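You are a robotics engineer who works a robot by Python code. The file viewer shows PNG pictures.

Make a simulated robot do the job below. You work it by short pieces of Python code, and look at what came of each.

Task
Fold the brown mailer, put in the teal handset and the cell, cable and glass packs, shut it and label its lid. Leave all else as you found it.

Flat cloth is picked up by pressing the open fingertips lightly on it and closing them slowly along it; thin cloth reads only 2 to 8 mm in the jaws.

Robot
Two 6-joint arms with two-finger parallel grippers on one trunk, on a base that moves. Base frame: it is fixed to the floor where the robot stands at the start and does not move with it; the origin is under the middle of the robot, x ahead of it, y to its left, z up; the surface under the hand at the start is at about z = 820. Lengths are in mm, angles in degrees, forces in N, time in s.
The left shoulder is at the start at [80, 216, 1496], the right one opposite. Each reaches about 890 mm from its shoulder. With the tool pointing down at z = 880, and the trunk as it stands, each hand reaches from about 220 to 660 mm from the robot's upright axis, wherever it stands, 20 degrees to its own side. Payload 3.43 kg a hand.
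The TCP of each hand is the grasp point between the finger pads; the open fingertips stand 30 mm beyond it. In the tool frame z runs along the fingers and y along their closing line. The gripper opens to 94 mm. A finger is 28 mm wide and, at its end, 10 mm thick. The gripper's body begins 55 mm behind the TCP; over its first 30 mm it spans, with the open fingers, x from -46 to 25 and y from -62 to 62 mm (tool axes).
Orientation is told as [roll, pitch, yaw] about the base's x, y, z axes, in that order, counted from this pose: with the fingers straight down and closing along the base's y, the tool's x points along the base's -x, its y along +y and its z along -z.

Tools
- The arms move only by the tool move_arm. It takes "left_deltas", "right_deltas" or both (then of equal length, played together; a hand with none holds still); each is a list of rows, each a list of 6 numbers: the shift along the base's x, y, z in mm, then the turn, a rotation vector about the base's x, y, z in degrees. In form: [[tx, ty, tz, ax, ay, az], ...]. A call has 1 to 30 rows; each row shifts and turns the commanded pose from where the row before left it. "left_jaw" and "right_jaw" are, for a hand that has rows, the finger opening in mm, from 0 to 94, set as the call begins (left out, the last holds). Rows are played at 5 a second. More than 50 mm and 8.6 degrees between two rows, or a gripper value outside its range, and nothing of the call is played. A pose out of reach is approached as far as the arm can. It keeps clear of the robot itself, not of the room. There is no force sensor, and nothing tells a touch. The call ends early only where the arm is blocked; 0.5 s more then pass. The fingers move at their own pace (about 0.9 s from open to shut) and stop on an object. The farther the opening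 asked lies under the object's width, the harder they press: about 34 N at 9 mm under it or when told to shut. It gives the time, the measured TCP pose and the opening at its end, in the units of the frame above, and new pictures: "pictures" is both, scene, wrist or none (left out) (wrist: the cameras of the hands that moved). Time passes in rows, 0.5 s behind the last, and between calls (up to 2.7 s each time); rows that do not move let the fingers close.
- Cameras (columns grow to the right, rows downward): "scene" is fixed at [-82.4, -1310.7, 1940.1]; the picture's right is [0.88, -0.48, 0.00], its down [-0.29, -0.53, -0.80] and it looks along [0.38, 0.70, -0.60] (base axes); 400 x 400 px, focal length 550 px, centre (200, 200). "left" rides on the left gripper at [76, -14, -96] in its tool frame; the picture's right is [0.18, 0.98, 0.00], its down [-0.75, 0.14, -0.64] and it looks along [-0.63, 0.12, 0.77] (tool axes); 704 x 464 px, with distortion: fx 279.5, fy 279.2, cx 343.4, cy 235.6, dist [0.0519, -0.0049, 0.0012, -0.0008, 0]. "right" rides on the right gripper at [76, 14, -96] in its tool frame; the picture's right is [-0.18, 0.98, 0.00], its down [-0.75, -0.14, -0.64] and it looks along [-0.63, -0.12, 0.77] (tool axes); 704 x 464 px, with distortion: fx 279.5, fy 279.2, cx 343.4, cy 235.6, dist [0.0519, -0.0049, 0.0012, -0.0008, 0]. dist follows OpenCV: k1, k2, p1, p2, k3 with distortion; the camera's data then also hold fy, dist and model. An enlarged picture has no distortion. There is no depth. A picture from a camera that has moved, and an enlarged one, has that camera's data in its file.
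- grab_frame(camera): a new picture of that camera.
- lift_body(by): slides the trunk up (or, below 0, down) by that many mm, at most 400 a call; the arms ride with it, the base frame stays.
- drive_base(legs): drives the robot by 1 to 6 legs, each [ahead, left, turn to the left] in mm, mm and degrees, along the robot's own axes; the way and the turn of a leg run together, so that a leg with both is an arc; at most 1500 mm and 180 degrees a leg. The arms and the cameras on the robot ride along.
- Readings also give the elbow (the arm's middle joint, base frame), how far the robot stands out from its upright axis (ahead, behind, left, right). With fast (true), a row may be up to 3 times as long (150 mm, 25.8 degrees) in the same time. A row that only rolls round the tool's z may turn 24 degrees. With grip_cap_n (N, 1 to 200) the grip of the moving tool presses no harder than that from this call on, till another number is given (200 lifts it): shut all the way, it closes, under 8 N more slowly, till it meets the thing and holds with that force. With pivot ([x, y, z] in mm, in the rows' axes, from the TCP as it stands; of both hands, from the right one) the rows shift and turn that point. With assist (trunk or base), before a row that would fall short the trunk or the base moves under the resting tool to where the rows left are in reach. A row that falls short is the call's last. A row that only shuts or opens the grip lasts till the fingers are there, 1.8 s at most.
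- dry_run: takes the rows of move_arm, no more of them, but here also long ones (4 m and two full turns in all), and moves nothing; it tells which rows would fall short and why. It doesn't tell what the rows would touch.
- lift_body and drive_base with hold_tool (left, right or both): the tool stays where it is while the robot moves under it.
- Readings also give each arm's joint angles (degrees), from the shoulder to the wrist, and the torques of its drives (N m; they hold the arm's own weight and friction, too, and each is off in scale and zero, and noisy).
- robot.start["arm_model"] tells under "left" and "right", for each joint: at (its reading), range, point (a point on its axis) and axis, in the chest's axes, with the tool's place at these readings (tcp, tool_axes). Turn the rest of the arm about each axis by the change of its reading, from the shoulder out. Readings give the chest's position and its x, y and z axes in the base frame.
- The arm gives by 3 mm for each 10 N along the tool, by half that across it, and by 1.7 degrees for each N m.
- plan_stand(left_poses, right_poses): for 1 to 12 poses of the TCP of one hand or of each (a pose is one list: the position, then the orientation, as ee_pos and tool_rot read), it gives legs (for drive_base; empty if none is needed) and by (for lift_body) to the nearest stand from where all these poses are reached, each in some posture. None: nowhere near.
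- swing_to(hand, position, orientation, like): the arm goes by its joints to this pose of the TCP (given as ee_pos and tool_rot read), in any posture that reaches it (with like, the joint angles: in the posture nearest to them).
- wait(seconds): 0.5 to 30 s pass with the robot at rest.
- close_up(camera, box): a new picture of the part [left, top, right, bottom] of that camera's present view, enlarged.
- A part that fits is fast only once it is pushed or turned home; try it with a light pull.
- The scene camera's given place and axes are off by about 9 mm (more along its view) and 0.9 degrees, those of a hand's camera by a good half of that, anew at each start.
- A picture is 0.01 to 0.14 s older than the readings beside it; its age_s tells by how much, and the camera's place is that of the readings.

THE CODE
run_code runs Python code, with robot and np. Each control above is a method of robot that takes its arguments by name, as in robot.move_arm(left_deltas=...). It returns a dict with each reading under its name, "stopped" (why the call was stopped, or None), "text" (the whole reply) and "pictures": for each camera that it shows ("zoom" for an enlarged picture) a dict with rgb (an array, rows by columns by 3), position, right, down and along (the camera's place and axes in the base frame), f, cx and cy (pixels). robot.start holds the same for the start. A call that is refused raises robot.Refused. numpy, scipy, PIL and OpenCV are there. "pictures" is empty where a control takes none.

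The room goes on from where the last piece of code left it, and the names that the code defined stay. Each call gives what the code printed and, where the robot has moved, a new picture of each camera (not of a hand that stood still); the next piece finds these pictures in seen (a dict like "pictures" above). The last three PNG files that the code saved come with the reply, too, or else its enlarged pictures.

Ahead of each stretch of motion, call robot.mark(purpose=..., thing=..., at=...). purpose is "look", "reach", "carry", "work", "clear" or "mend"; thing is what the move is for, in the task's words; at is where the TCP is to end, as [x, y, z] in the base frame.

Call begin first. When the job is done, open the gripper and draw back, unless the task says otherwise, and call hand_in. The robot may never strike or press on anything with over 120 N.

Request:
begin()

```text
The code runs in /workdir/runs/start0.
t: 0.0
left_ee_pos: [523.5, 259.1, 1051.9]
left_tool_rot: [-0.1, 0.0, 0.0]
left_gripper_width: 94.0
left_joint angles: [5.6, 16.8, 0.0, 97.7, 0.0, -114.5, -5.6]
left_joint torques: [-0.19, 15.34, -0.18, 5.84, 0.04, 0.06, -0.08]
left_elbow: [218.0, 230.7, 1159.4]
right_ee_pos: [441.2, -130.2, 1019.8]
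right_tool_rot: [0.1, 0.0, 0.0]
right_gripper_width: 93.9
right_joint angles: [-13.3, 4.3, 0.0, 108.3, 0.0, -112.6, 13.3]
right_joint torques: [-0.19, 9.8, 0.36, 6.25, -0.07, 0.0, -0.02]
right_elbow: [142.8, -201.6, 1136.7]
trunk travel left (down, up): [-827.0, 13.0]
robot x, y, heading: [0.8, 3.1, 0.1]
stands out: [569.0, 332.0, 321.0, 304.0]
chest position: [0.3, -0.3, 1494.4]
chest axes: [[1.0, 0.0, -0.0002], [0.0, 1.0, 0.0], [0.0002, 0.0, 1.0]]
at 0 s; pictures: scene, right, left
```

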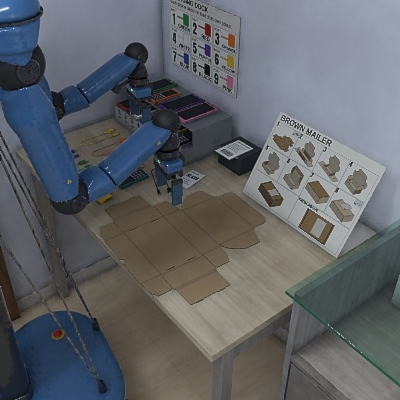

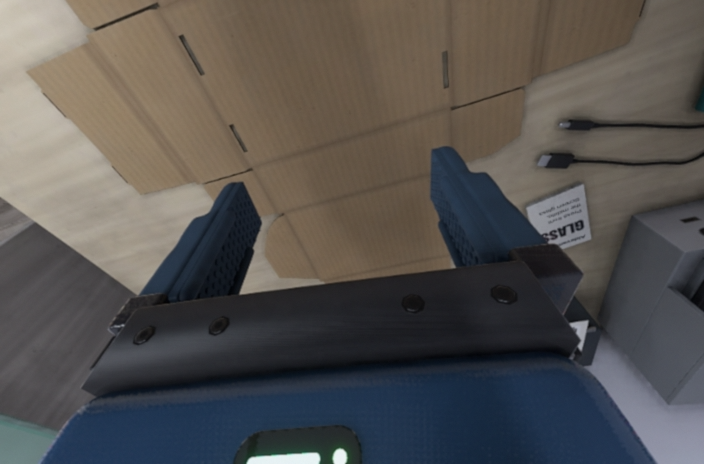

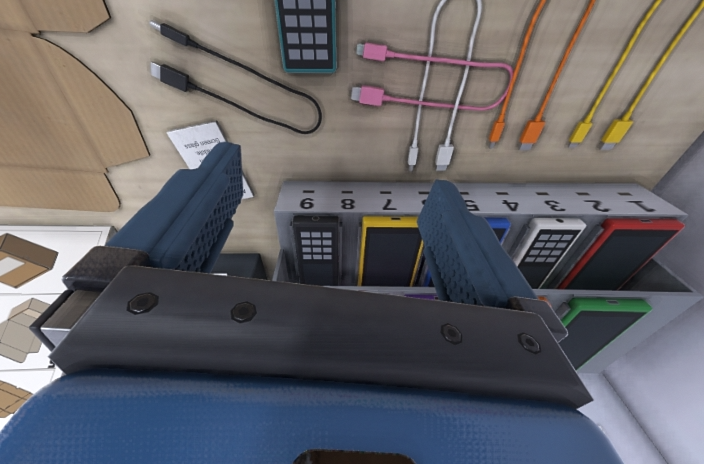

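```python
print(robot.start.keys())
for k,v in robot.start.items():
    if k not in ('pictures','text'): print(k, v)
for c,p in robot.start['pictures'].items():
    print(c, {k:v for k,v in p.items() if k!='rgb'})
r=robot.close_up(camera='scene', box=[240,105,390,255])
r=robot.close_up(camera='scene', box=[80,150,280,350])
r=robot.close_up(camera='scene', box=[50,70,270,230])
```

```text
dict_keys(['stopped', 'text', 't', 'left_ee_pos', 'left_tool_rot', 'left_gripper_width', 'left_joint angles', 'left_joint torques', 'left_elbow', 'right_ee_pos', 'right_tool_rot', 'right_gripper_width', 'right_joint angles', 'right_joint torques', 'right_elbow', 'trunk travel left (down, up)', 'robot x, y, heading', 'stands out', 'chest position', 'chest axes', 'pictures', 'arm_model'])
stopped None
t 0.0
left_ee_pos [523.5, 259.1, 1051.9]
left_tool_rot [-0.1, 0.0, 0.0]
left_gripper_width 94.0
left_joint angles [5.6, 16.8, 0.0, 97.7, 0.0, -114.5, -5.6]
left_joint torques [-0.19, 15.34, -0.18, 5.84, 0.04, 0.06, -0.08]
left_elbow [218.0, 230.7, 1159.4]
right_ee_pos [441.2, -130.2, 1019.8]
right_tool_rot [0.1, 0.0, 0.0]
right_gripper_width 93.9
right_joint angles [-13.3, 4.3, 0.0, 108.3, 0.0, -112.6, 13.3]
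right_joint torques [-0.19, 9.8, 0.36, 6.25, -0.07, 0.0, -0.02]
right_elbow [142.8, -201.6, 1136.7]
trunk travel left (down, up) [-827.0, 13.0]
robot x, y, heading [0.8, 3.1, 0.1]
stands out [569.0, 332.0, 321.0, 304.0]
chest position [0.3, -0.3, 1494.4]
chest axes [[1.0, 0.0, -0.0002], [0.0, 1.0, 0.0], [0.0002, 0.0, 1.0]]
arm_model {'left': {'at': [5.64, 16.79, 0.0, 97.71, 0.0, -114.51, -5.64], 'range': [[-107.0, 107.0], [-66.0, 124.0], [0.0, 0.0], [2.0, 147.0], [-164.0, 164.0], [-115.0, 115.0], [-172.0, 172.0]], 'point': [[79.7, 215.6, 102.1], [79.7, 215.6, 0.2], [111.0, 218.7, -103.9], [219.2, 229.4, -336.0], [326.5, 240.0, -327.5], [522.0, 259.3, -237.9], [522.1, 259.3, -307.9]], 'axis': [[-0.0002, 0.0, 1.0], [0.0983, -0.9952, 0.0], [0.0, 0.0, 0.0], [0.0983, -0.9952, 0.0], [-0.9054, -0.0894, -0.415], [0.0983, -0.9952, -0.0001], [-0.0002, -0.0001, 1.0]], 'slides': [False, False, False, False, False, False, False], 'tcp': [522.1, 259.3, -442.9], 'tool_axes': [[-1.0, 0.0, -0.0002], [0.0, 1.0, 0.0001], [0.0002, 0.0001, -1.0]]}, 'right': {'at': [-13.28, 4.29, 0.0, 108.29, 0.0, -112.58, 13.29], 'range': [[-107.0, 107.0], [-66.0, 124.0], [0.0, 0.0], [2.0, 147.0], [-164.0, 164.0], [-115.0, 115.0], [-172.0, 172.0]], 'point': [[79.7, -215.7, 102.1], [79.7, -215.7, 0.2], [87.6, -213.8, -108.2], [142.1, -200.9, -358.4], [247.2, -176.1, -353.5], [441.3, -130.3, -270.6], [441.3, -130.3, -340.6]], 'axis': [[0.0002, 0.0, -1.0], [0.2297, -0.9733, 0.0], [0.0, 0.0, 0.0], [0.2297, -0.9733, 0.0], [0.8986, 0.2121, 0.3842], [0.2297, -0.9733, 0.0001], [0.0002, 0.0, -1.0]], 'slides': [False, False, False, False, False, False, False], 'tcp': [441.3, -130.3, -475.6], 'tool_axes': [[-1.0, 0.0001, -0.0002], [0.0001, 1.0, 0.0], [0.0002, 0.0, -1.0]]}}
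scene {'position': array([  -82.4, -1310.7,  1940.1]), 'right': array([ 0.8779, -0.4789,  0.    ]), 'down': array([-0.2874, -0.5269, -0.7999]), 'along': array([ 0.383 ,  0.7022, -0.6002]), 'f': 549.5, 'cx': 200.0, 'cy': 200.0, 'age_s': 0.03}
right {'position': array([ 365.2, -115.4, 1115.8]), 'right': array([ 1.873e-01,  9.823e-01, -7.000e-04]), 'down': array([ 0.7535, -0.1432,  0.6416]), 'along': array([ 0.6303, -0.1207, -0.767 ]), 'f': 279.5, 'cx': 343.4, 'cy': 235.6, 'fy': 279.2, 'dist': array([ 0.0519, -0.0049,  0.0012, -0.0008,  0.    ]), 'model': 'radial', 'age_s': 0.023}
left {'position': array([ 446. ,  245.3, 1146.6]), 'right': array([-1.844e-01,  9.828e-01,  1.000e-04]), 'down': array([0.7527, 0.1413, 0.6431]), 'along': array([ 0.632 ,  0.1186, -0.7658]), 'f': 279.5, 'cx': 343.4, 'cy': 235.6, 'fy': 279.2, 'dist': array([ 0.0519, -0.0049,  0.0012, -0.0008,  0.    ]), 'model': 'radial', 'age_s': 0.04}
at 0 s; pictures: 002_zoom.png, 003_zoom.png, 004_zoom.png
```

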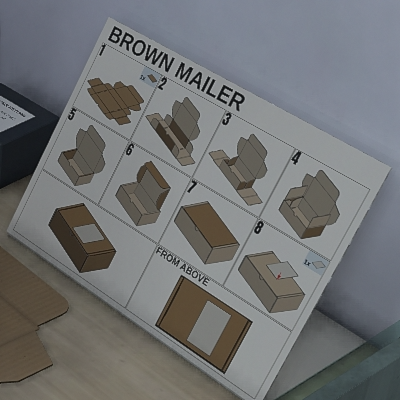

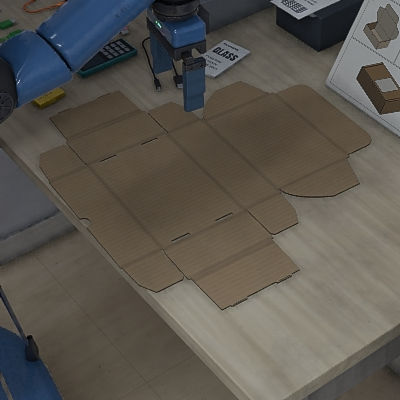

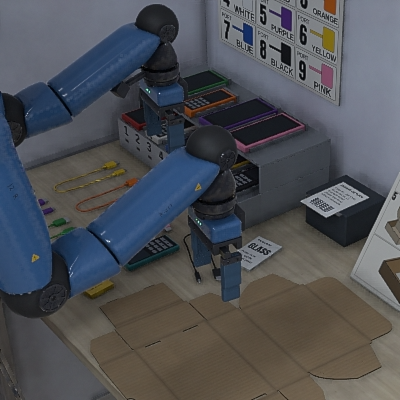

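```python
from PIL import Image
import cv2, os
def save(name, rgb, scale=1):
    im=Image.fromarray(np.asarray(rgb).astype(np.uint8))
    if scale!=1: im=im.resize((int(im.width*scale),int(im.height*scale)),Image.LANCZOS)
    im.save(name)
def zoom(cam, box):
    return robot.close_up(camera=cam, box=box)['pictures']['zoom']
def bright(a,g=1.6):
    return np.clip(a.astype(float)*g,0,255).astype(np.uint8)
a=zoom('scene',[255,120,322,187]); b=zoom('scene',[305,145,372,212]); c=zoom('scene',[245,160,312,227]); d=zoom('scene',[293,185,360,252])
for n,p in zip('abcd',[a,b,c,d]):
    print(p['rgb'].shape)
save('s1.png',bright(a['rgb']),2.2); save('s2.png',bright(b['rgb']),2.2); save('s3.png',np.hstack([bright(c['rgb']),bright(d['rgb'])]),1.8)
```

```text
(400, 400, 3)
(400, 400, 3)
(400, 400, 3)
(400, 400, 3)
at 0 s; pictures: s1.png, s2.png, s3.png
```

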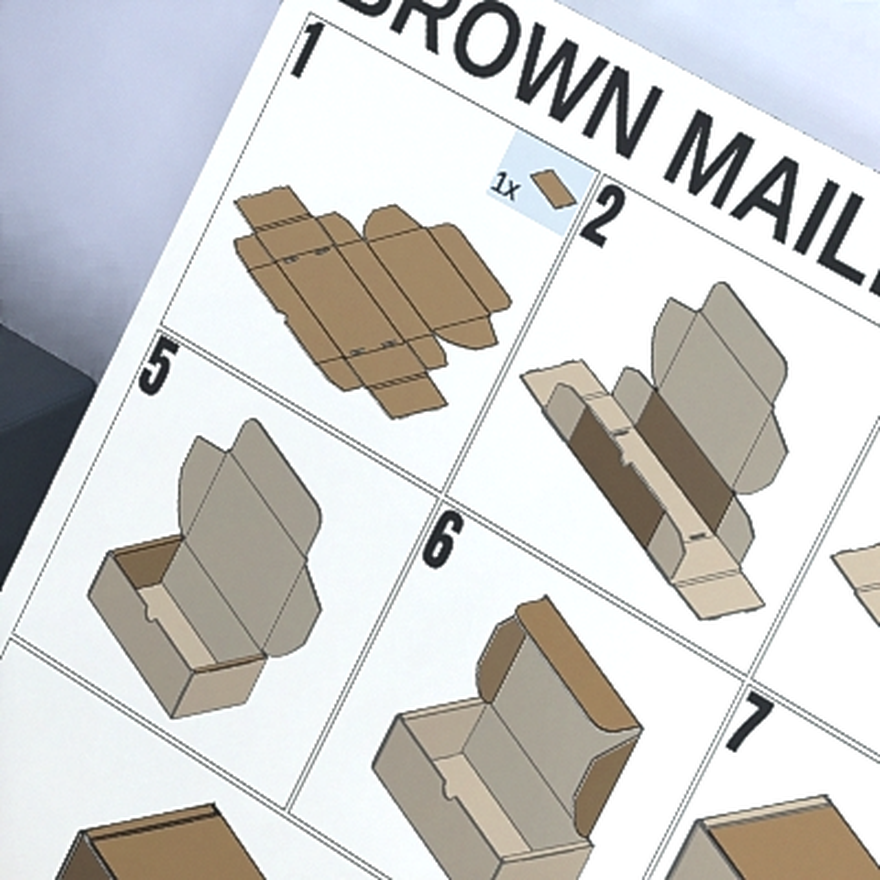

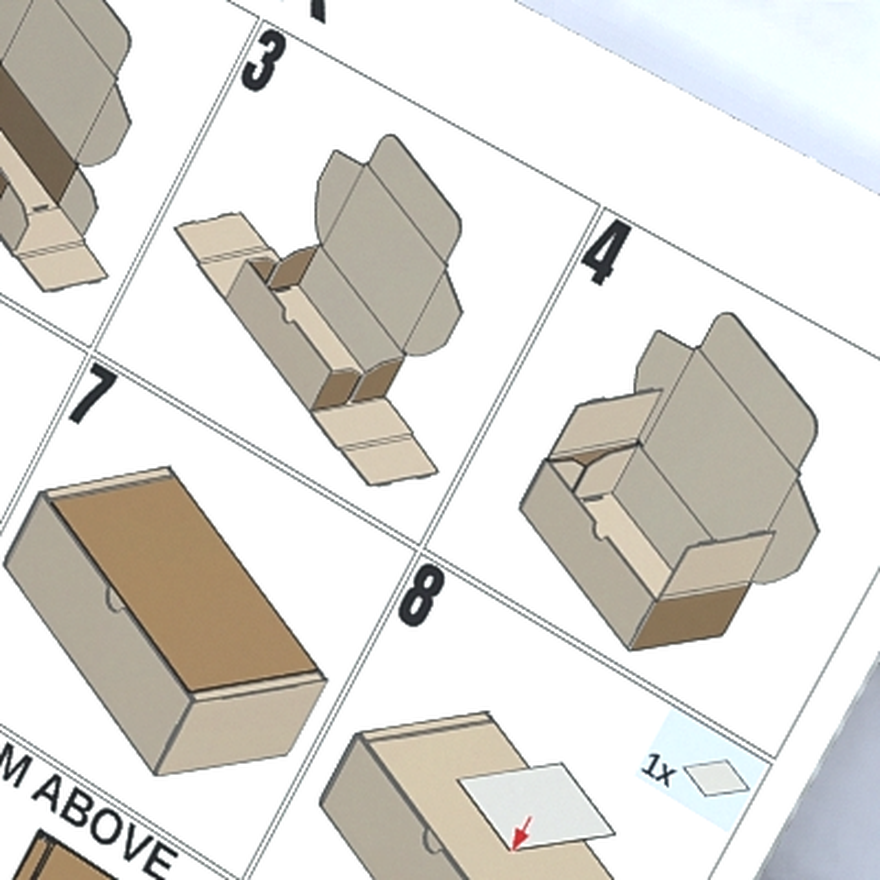

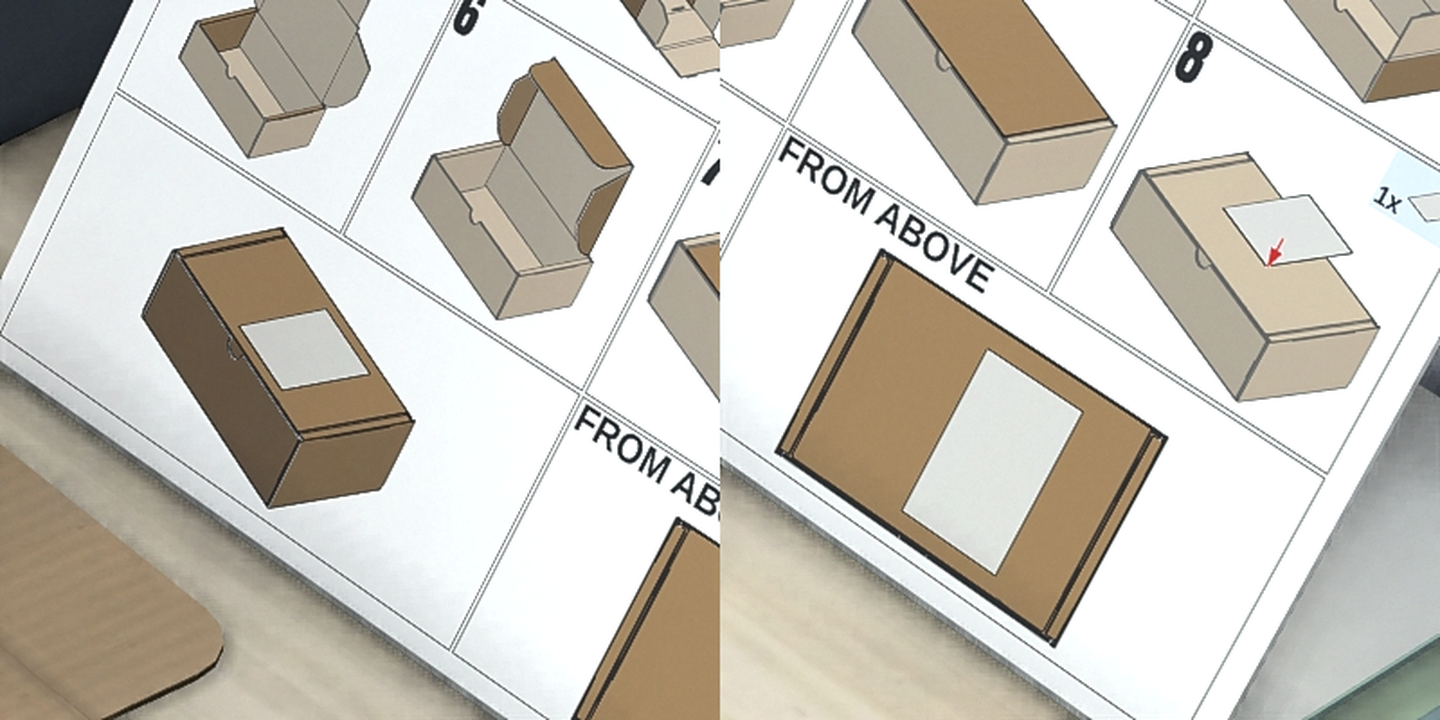

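```python
def proj(p, P):
    P=np.atleast_2d(np.asarray(P,float))-p['position']
    x=P@p['right']; y=P@p['down']; z=P@p['along']
    u=x/z; v=y/z
    if 'dist' in p and p.get('dist') is not None:
        k1,k2,p1,p2,k3=p['dist']; r2=u*u+v*v
        g=1+k1*r2+k2*r2*r2+k3*r2**3
        u,v=u*g+2*p1*u*v+p2*(r2+2*u*u), v*g+p1*(r2+2*v*v)+2*p2*u*v
    U=np.stack([p['cx']+p['f']*u, p['cy']+p.get('fy',p['f'])*v],-1)
    U[z<=1]=-1e4
    return U
def ray(p,uv):
    u=(uv[0]-p['cx'])/p['f']; v=(uv[1]-p['cy'])/p.get('fy',p['f'])
    if 'dist' in p and p.get('dist') is not None:
        k1,k2,p1,p2,k3=p['dist']; u0,v0=u,v
        for i in range(30):
            r2=u*u+v*v; g=1+k1*r2+k2*r2*r2+k3*r2**3
            u,v=(u0-(2*p1*u*v+p2*(r2+2*u*u)))/g,(v0-(p1*(r2+2*v*v)+2*p2*u*v))/g
    d=u*p['right']+v*p['down']+p['along']
    return d/np.linalg.norm(d)
def onz(p,uv,z=820):
    d=ray(p,uv); t=(z-p['position'][2])/d[2]
    return p['position']+t*d
def ortho(ps,x0,x1,y0,y1,z=820,s=1.5,grid=50,g=1.0):
    # up=+x, left=+y
    H=int((x1-x0)*s); W=int((y1-y0)*s)
    X=x1-np.arange(H)/s; Y=y1-np.arange(W)/s
    XX,YY=np.meshgrid(X,Y,indexing='ij')
    P=np.stack([XX.ravel(),YY.ravel(),np.full(XX.size,z)],1)
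    out=np.zeros((H,W,3),np.uint8)
    if isinstance(ps,dict): ps=[ps]
    for p in ps:
        U=proj(p,P).reshape(H,W,2).astype(np.float32)
        h,w=p['rgb'].shape[:2]
        m=(U[...,0]>1)&(U[...,0]<w-2)&(U[...,1]>1)&(U[...,1]<h-2)
        im=cv2.remap(np.ascontiguousarray(p['rgb']),U[...,0]-0.5,U[...,1]-0.5,cv2.INTER_CUBIC)
        out[m]=im[m]
    out=bright(out,g).copy()
    if grid:
        for x in range(int(np.ceil(x0/grid))*grid,int(x1),grid):
            r=int((x1-x)*s); cv2.putText(out,str(x),(2,r+4),0,0.4,(255,255,0),1)
            for y in range(int(np.ceil(y0/grid))*grid,int(y1),grid):
                c=int((y1-y)*s); cv2.drawMarker(out,(c,r),(255,0,0),cv2.MARKER_CROSS,5,1)
        for y in range(int(np.ceil(y0/grid))*grid,int(y1),grid):
            c=int((y1-y)*s); cv2.putText(out,str(y),(c-14,12),0,0.4,(255,255,0),1)
    return out
def tiles(cam,x0,y0,x1,y1,step=67,ov=4):
    ps=[]
    for y in range(y0,y1,step-ov):
        for x in range(x0,x1,step-ov):
            x=min(x,400-step); y=min(y,400-step)
            ps.append(zoom(cam,[x,y,x+step,y+step]))
    return ps
T0=tiles('scene',20,90,300,330)
print({k:v for k,v in T0[0].items() if k!='rgb'})
save('o1.png',ortho(T0,150,850,-550,300,s=1.5,g=1.5))
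save('o2.png',ortho(T0,150,850,0,850,s=1.5,g=1.5))
```

```text
{'position': array([  -82.4, -1310.7,  1940.1]), 'right': array([ 0.8779, -0.4789,  0.    ]), 'down': array([-0.2874, -0.5269, -0.7999]), 'along': array([ 0.383 ,  0.7022, -0.6002]), 'f': 3280.6, 'cx': 1074.6, 'cy': 656.7, 'age_s': 0.03}
at 0 s; pictures: o1.png, o2.png
```

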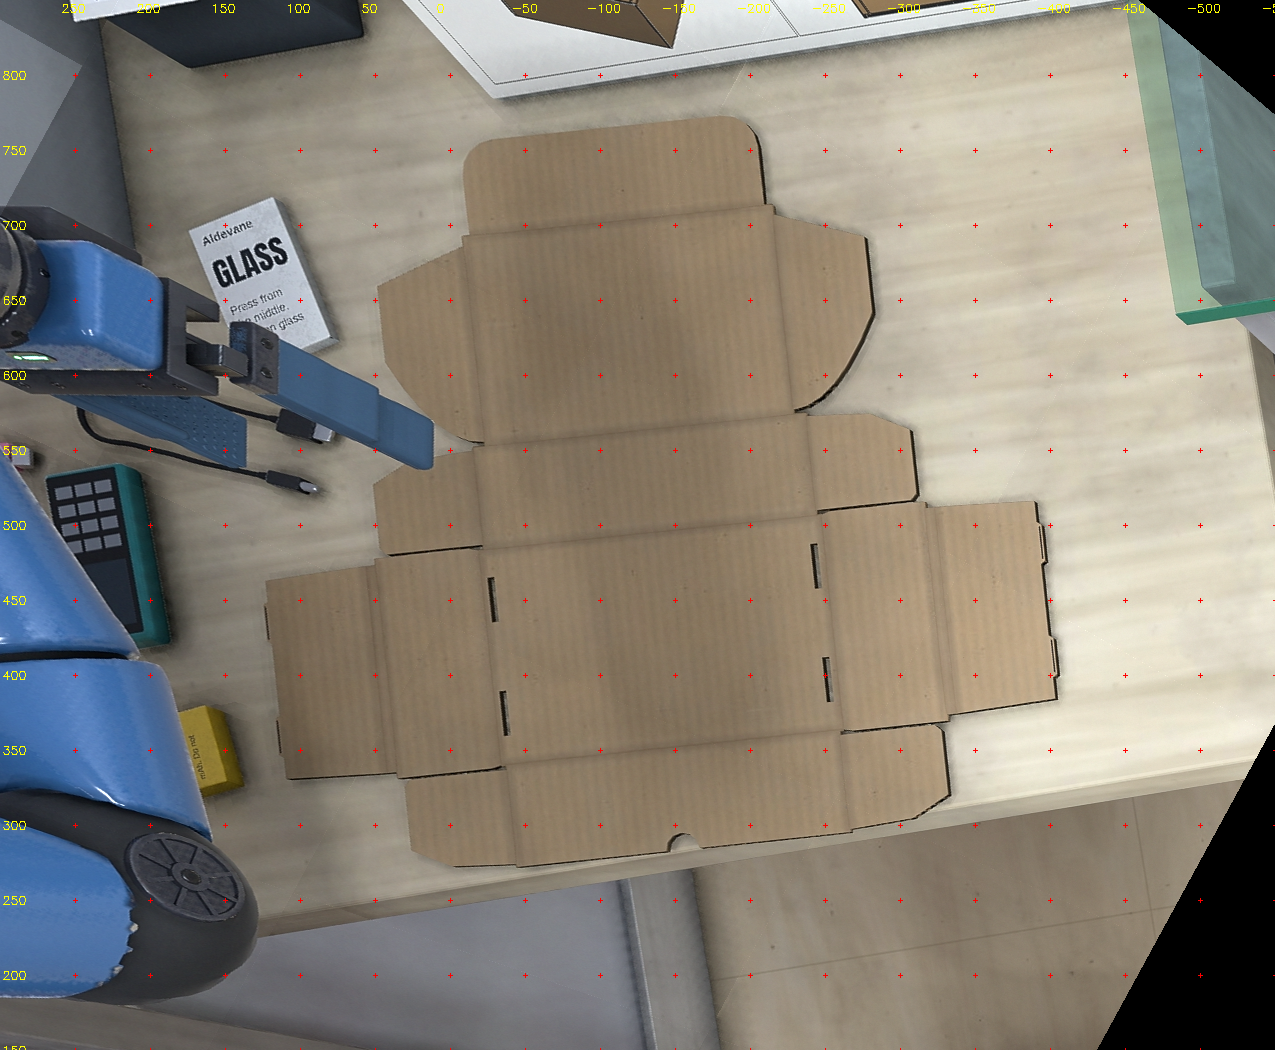

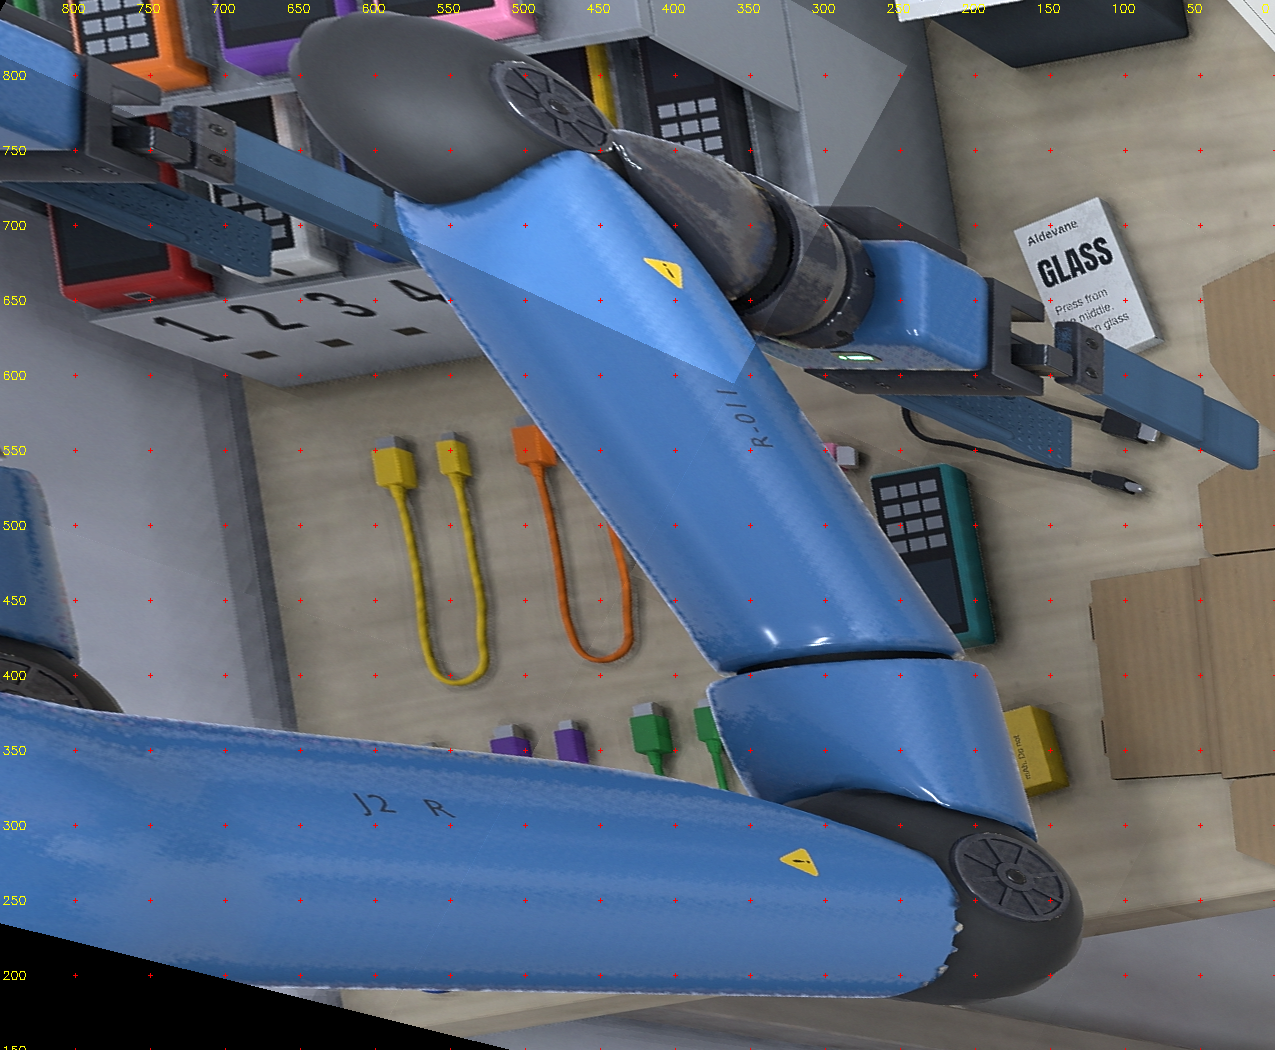

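```python
def wtiles(cam,nx=3,ny=2,box=(0,0,704,464)):
    ps=[]
    x0,y0,x1,y1=box
    w=(x1-x0)/nx; h=(y1-y0)/ny
    for j in range(ny):
        for i in range(nx):
            ps.append(zoom(cam,[int(max(0,x0+i*w-6)),int(max(0,y0+j*h-6)),int(min(704,x0+(i+1)*w+6)),int(min(464,y0+(j+1)*h+6))]))
    return ps
R0=wtiles('right',box=(0,0,704,400)); L0=wtiles('left',box=(0,0,704,400))
print([(p['rgb'].shape,p['f']) for p in R0])
save('o1.png',ortho(R0,150,850,-550,300,s=1.5,g=1.1))
save('o2.png',ortho(L0,150,850,-100,750,s=1.5,g=1.1))
a=zoom('scene',[205,125,265,185]); b=zoom('scene',[85,150,150,215])
save('s3.png',np.hstack([bright(a['rgb']),bright(b['rgb'])]),1.8)
```

```text
[((461, 704, 3), 645.4), ((461, 704, 3), 645.2), ((461, 704, 3), 646.0), ((461, 704, 3), 620.8), ((461, 704, 3), 616.7), ((461, 704, 3), 621.3)]
at 0 s; pictures: o1.png, o2.png, s3.png
```

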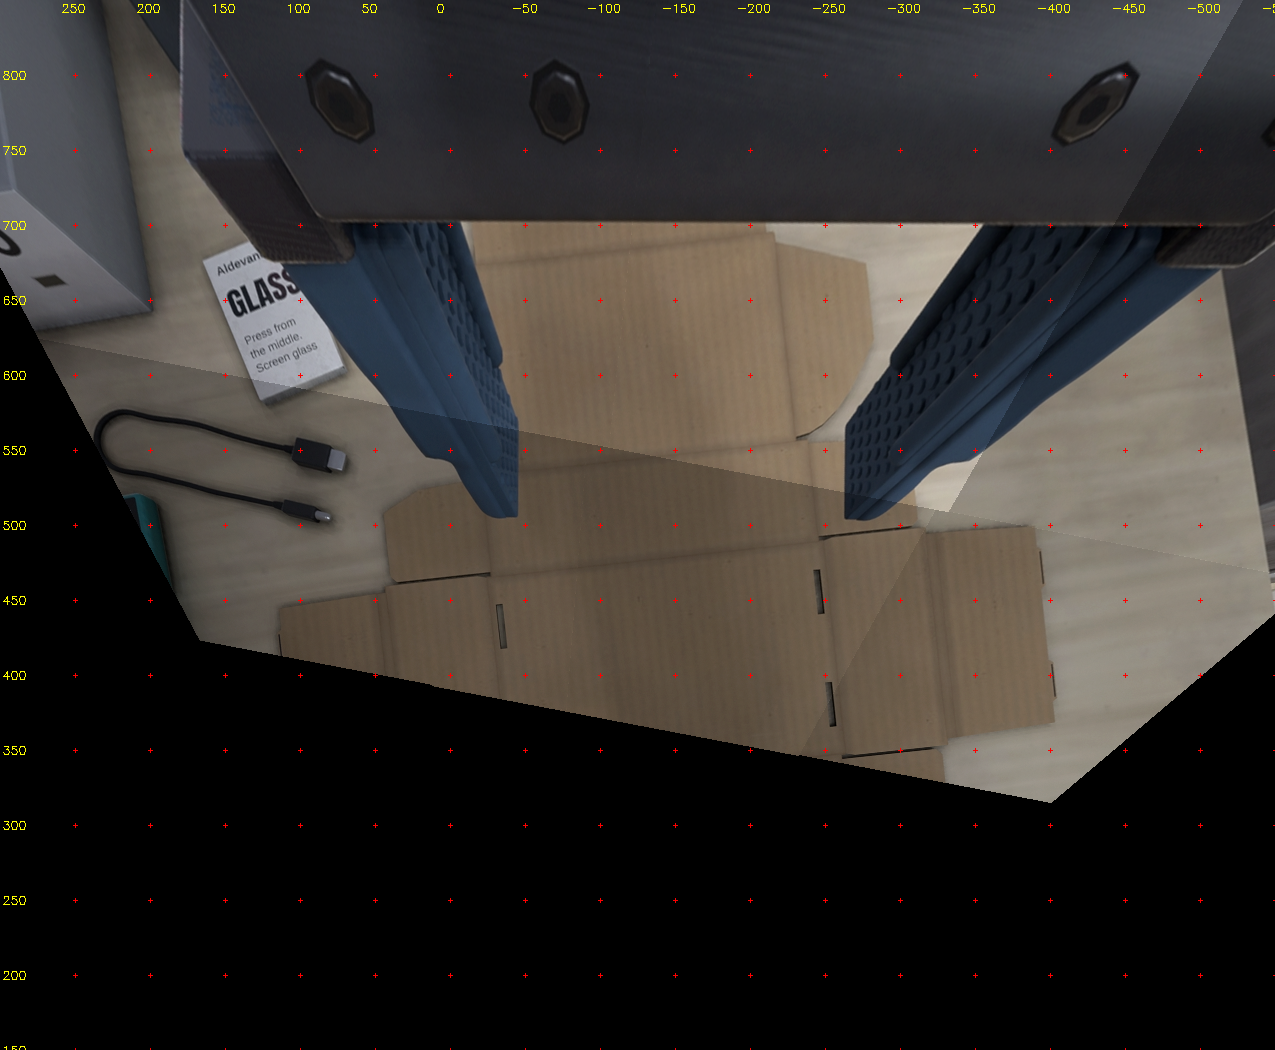

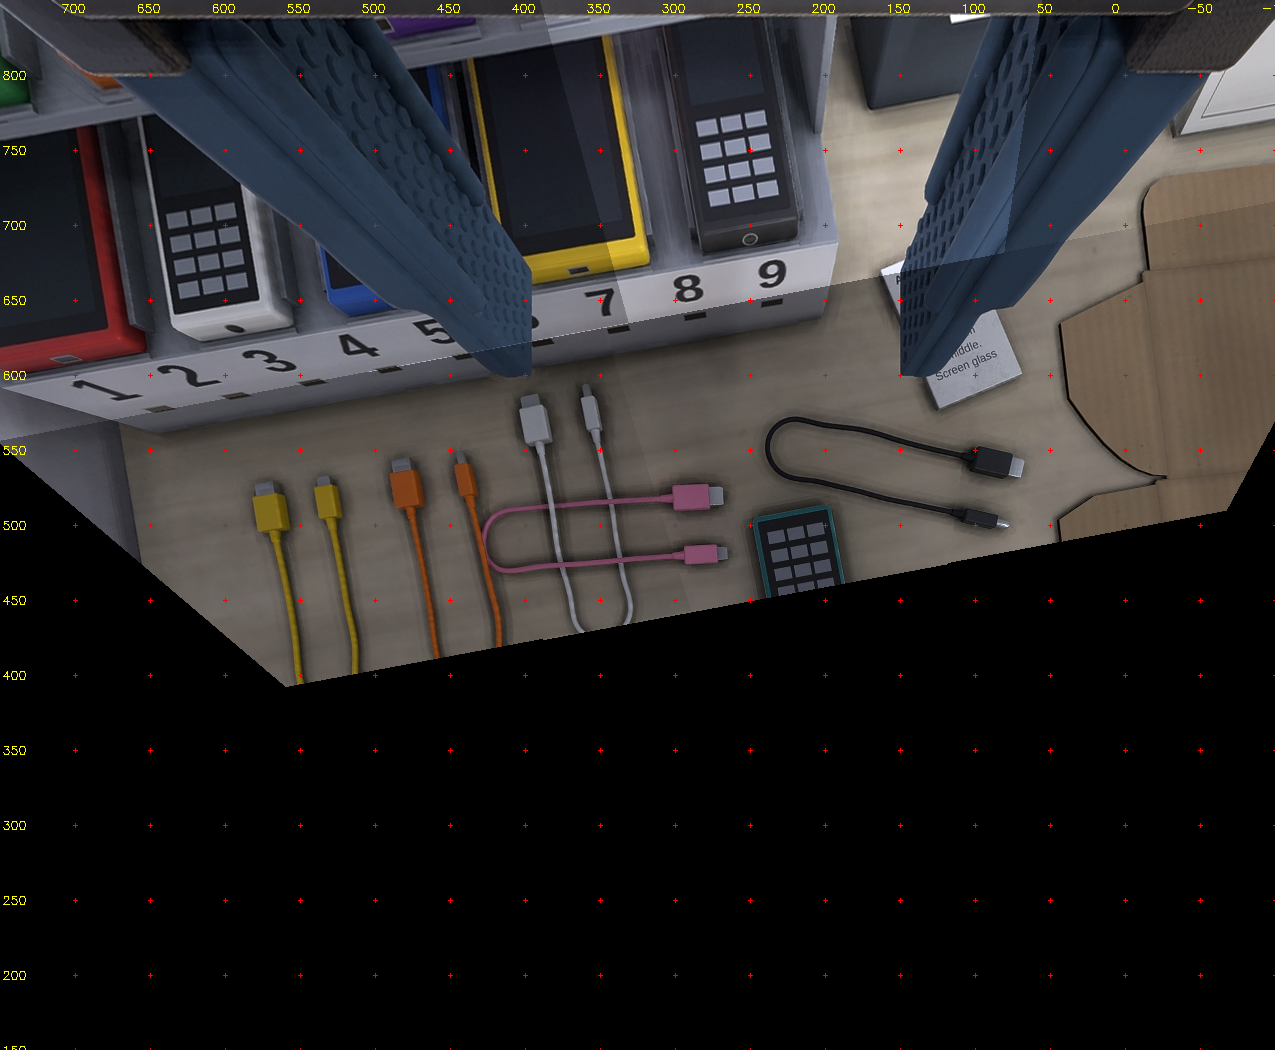

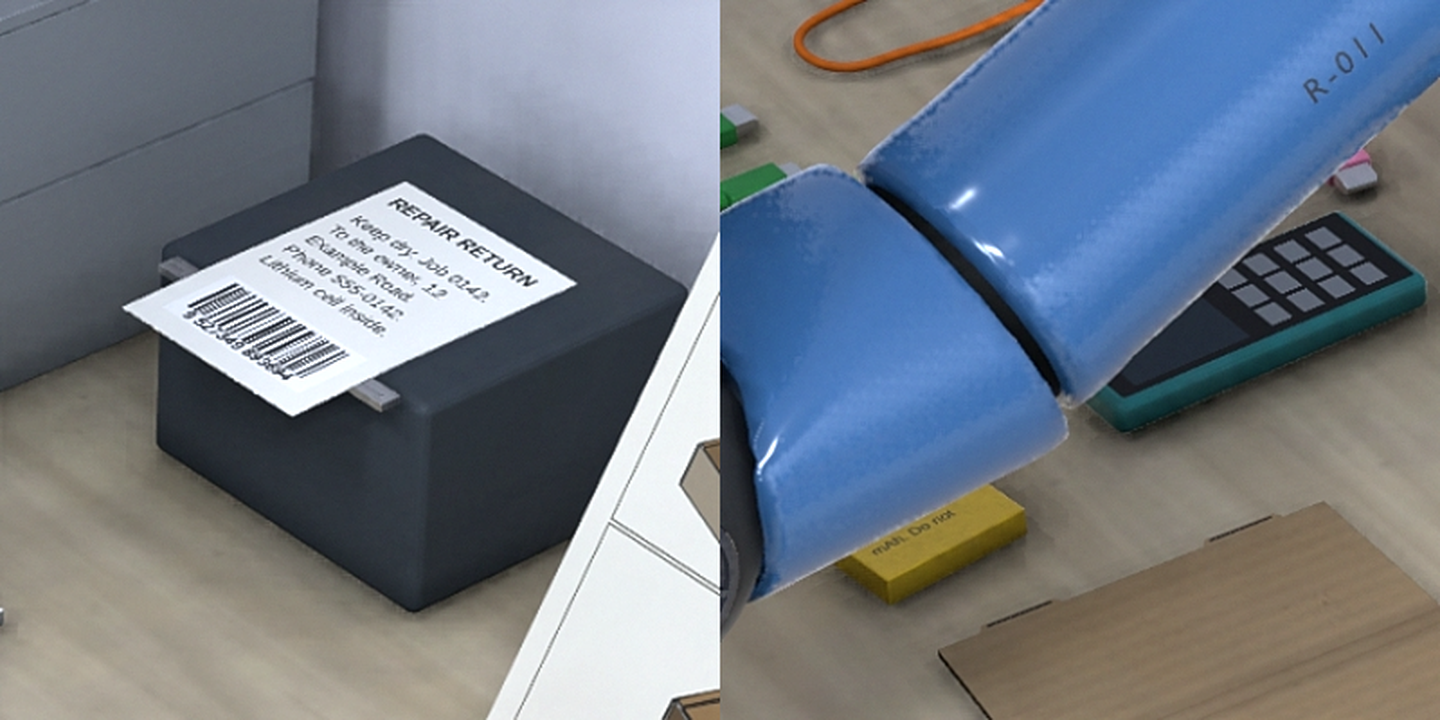

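```python
a=zoom('scene',[175,260,235,320]); b=zoom('scene',[210,205,270,265]); c=zoom('scene',[92,215,152,275]); d=zoom('scene',[125,250,185,310])
save('s1.png',np.hstack([bright(a['rgb']),bright(b['rgb'])]),1.9)
save('s2.png',np.hstack([bright(c['rgb']),bright(d['rgb'])]),1.9)
e=zoom('right',[10,0,250,200]); f=zoom('left',[0,0,200,220])
print(e['rgb'].shape,f['rgb'].shape)
h=min(e['rgb'].shape[0],f['rgb'].shape[0])
save('s3.png',np.hstack([e['rgb'][:h],f['rgb'][:h]]),1.3)
```

```text
(461, 704, 3) (461, 704, 3)
at 0 s; pictures: s1.png, s2.png, s3.png
```

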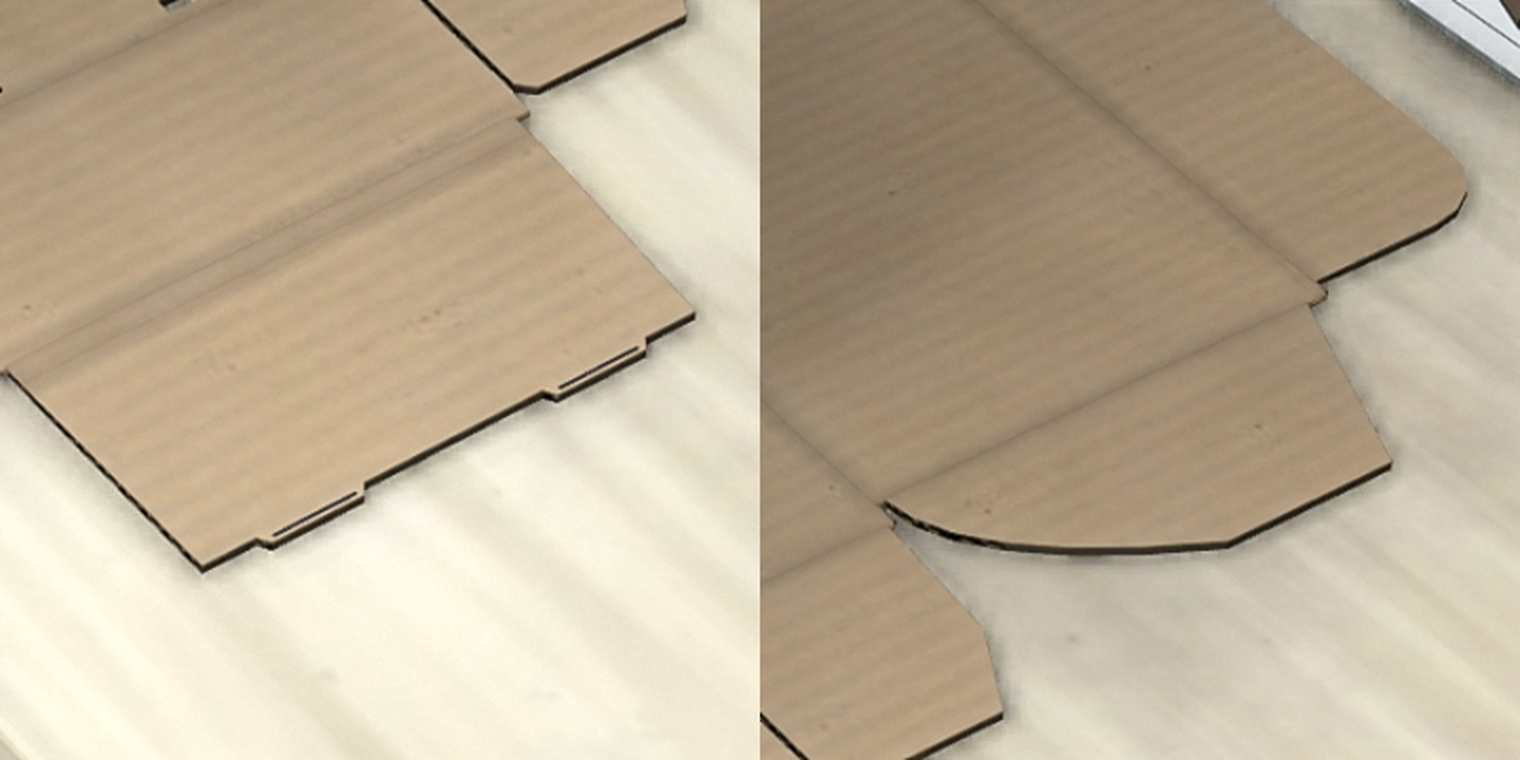

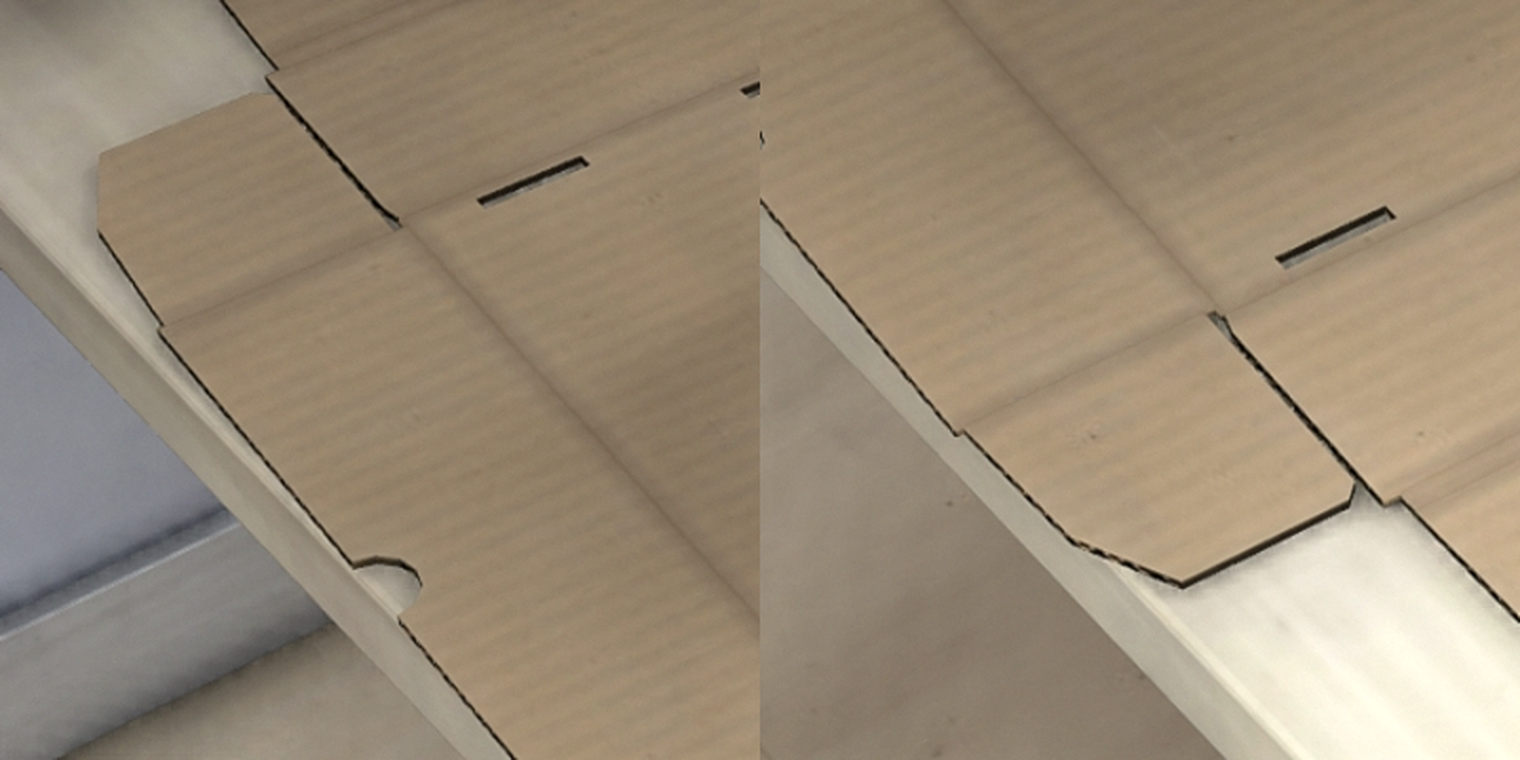

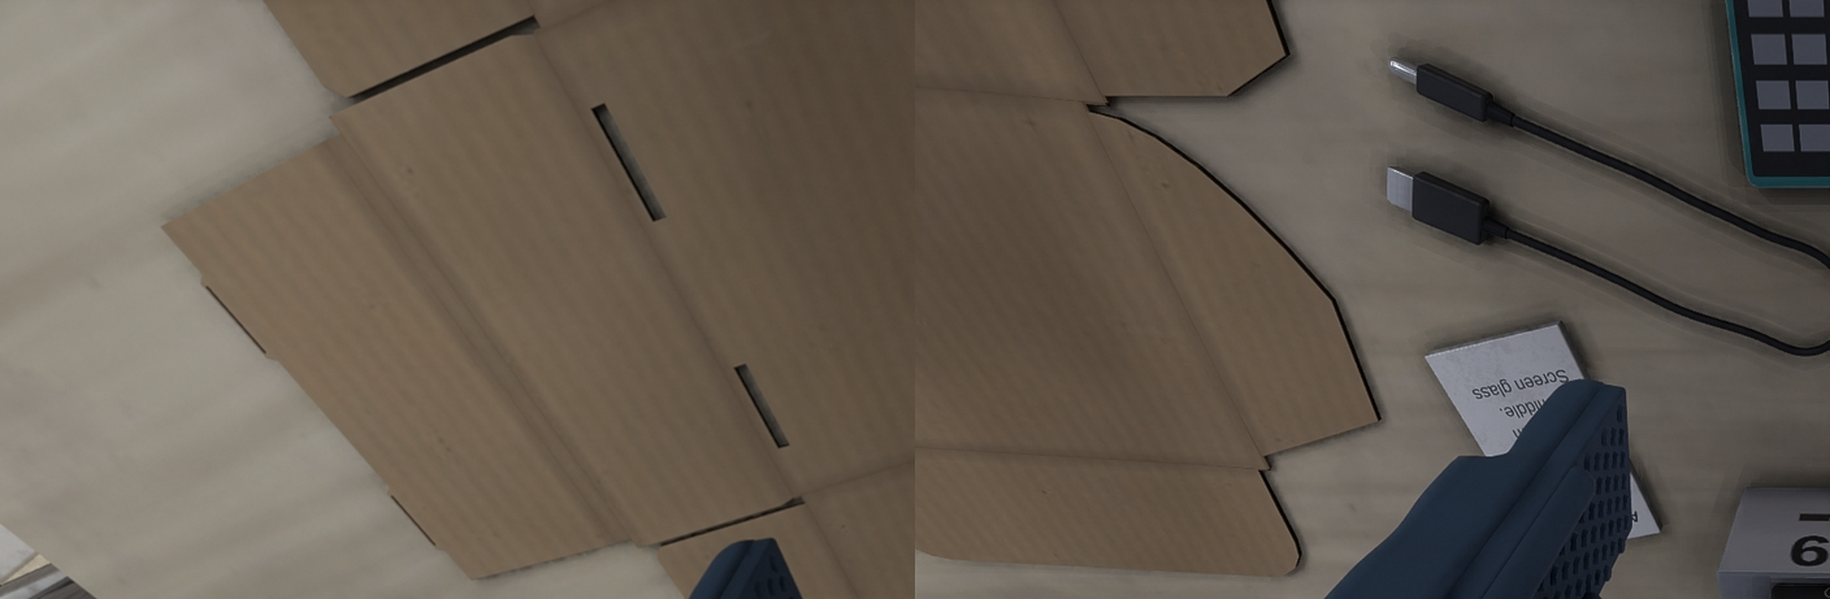

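```python
from scipy.spatial.transform import Rotation as Rot
from scipy.optimize import least_squares
R0T=np.diag([-1.,1,-1])
def rpy2R(rpy): return Rot.from_euler('xyz',rpy,degrees=True).as_matrix()@R0T
def R2rpy(R): return Rot.from_matrix(R@R0T.T).as_euler('xyz',degrees=True)
AM=robot.start['arm_model']
def fk(h,q,chest,caxes):
    m=AM[h]; T=np.eye(4); pts=[]
    for i in range(7):
        a=np.array(m['axis'][i],float); p=np.array(m['point'][i],float)
        pts.append(T[:3,:3]@p+T[:3,3])
        if np.linalg.norm(a)<0.5: continue
        Rm=Rot.from_rotvec(a/np.linalg.norm(a)*np.radians(q[i]-m['at'][i])).as_matrix()
        A=np.eye(4); A[:3,:3]=Rm; A[:3,3]=p-Rm@p
        T=T@A
    C=np.array(caxes,float).T
    pos=C@(T[:3,:3]@np.array(m['tcp'])+T[:3,3])+chest
    R=C@T[:3,:3]@np.array(m['tool_axes']).T
    return pos,R,[C@p+chest for p in pts]
S=robot.start
for h in ('left','right'):
    print(fk(h,S[h+'_joint angles'],np.array(S['chest position']),S['chest axes'])[:2])
e=zoom('right',[100,160,300,320]); f=zoom('right',[400,130,600,290])
save('s1.png',np.hstack([bright(e['rgb'],1.8),bright(f['rgb'],1.8)]),1.2)
a=zoom('scene',[140,150,200,210]); b=zoom('scene',[110,70,170,130])
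save('s2.png',np.hstack([bright(a['rgb']),bright(b['rgb'])]),1.9)
a=zoom('scene',[0,130,270,400])
save('s3.png',bright(a['rgb']),2)
print([m for m in dir(robot) if not m.startswith('_')])
```

```text
(array([ 522.435839  ,  258.70041207, 1051.420053  ]), array([[-1.00000002e+00,  2.20308112e-08,  1.73769460e-04],
       [ 2.23678429e-08,  9.99999998e-01,  1.17034559e-04],
       [-1.73769458e-04,  1.17034564e-04, -1.00000002e+00]]))
(array([ 441.50613529, -130.46647605, 1018.83023554]), array([[-1.00000004e+00, -7.44980241e-05,  2.99367031e-13],
       [-7.44980241e-05,  1.00000000e+00, -6.50876955e-13],
       [-2.99318629e-13, -2.00006509e-08, -1.00000004e+00]]))
['Refused', 'start']
at 0 s; pictures: s1.png, s2.png, s3.png
```

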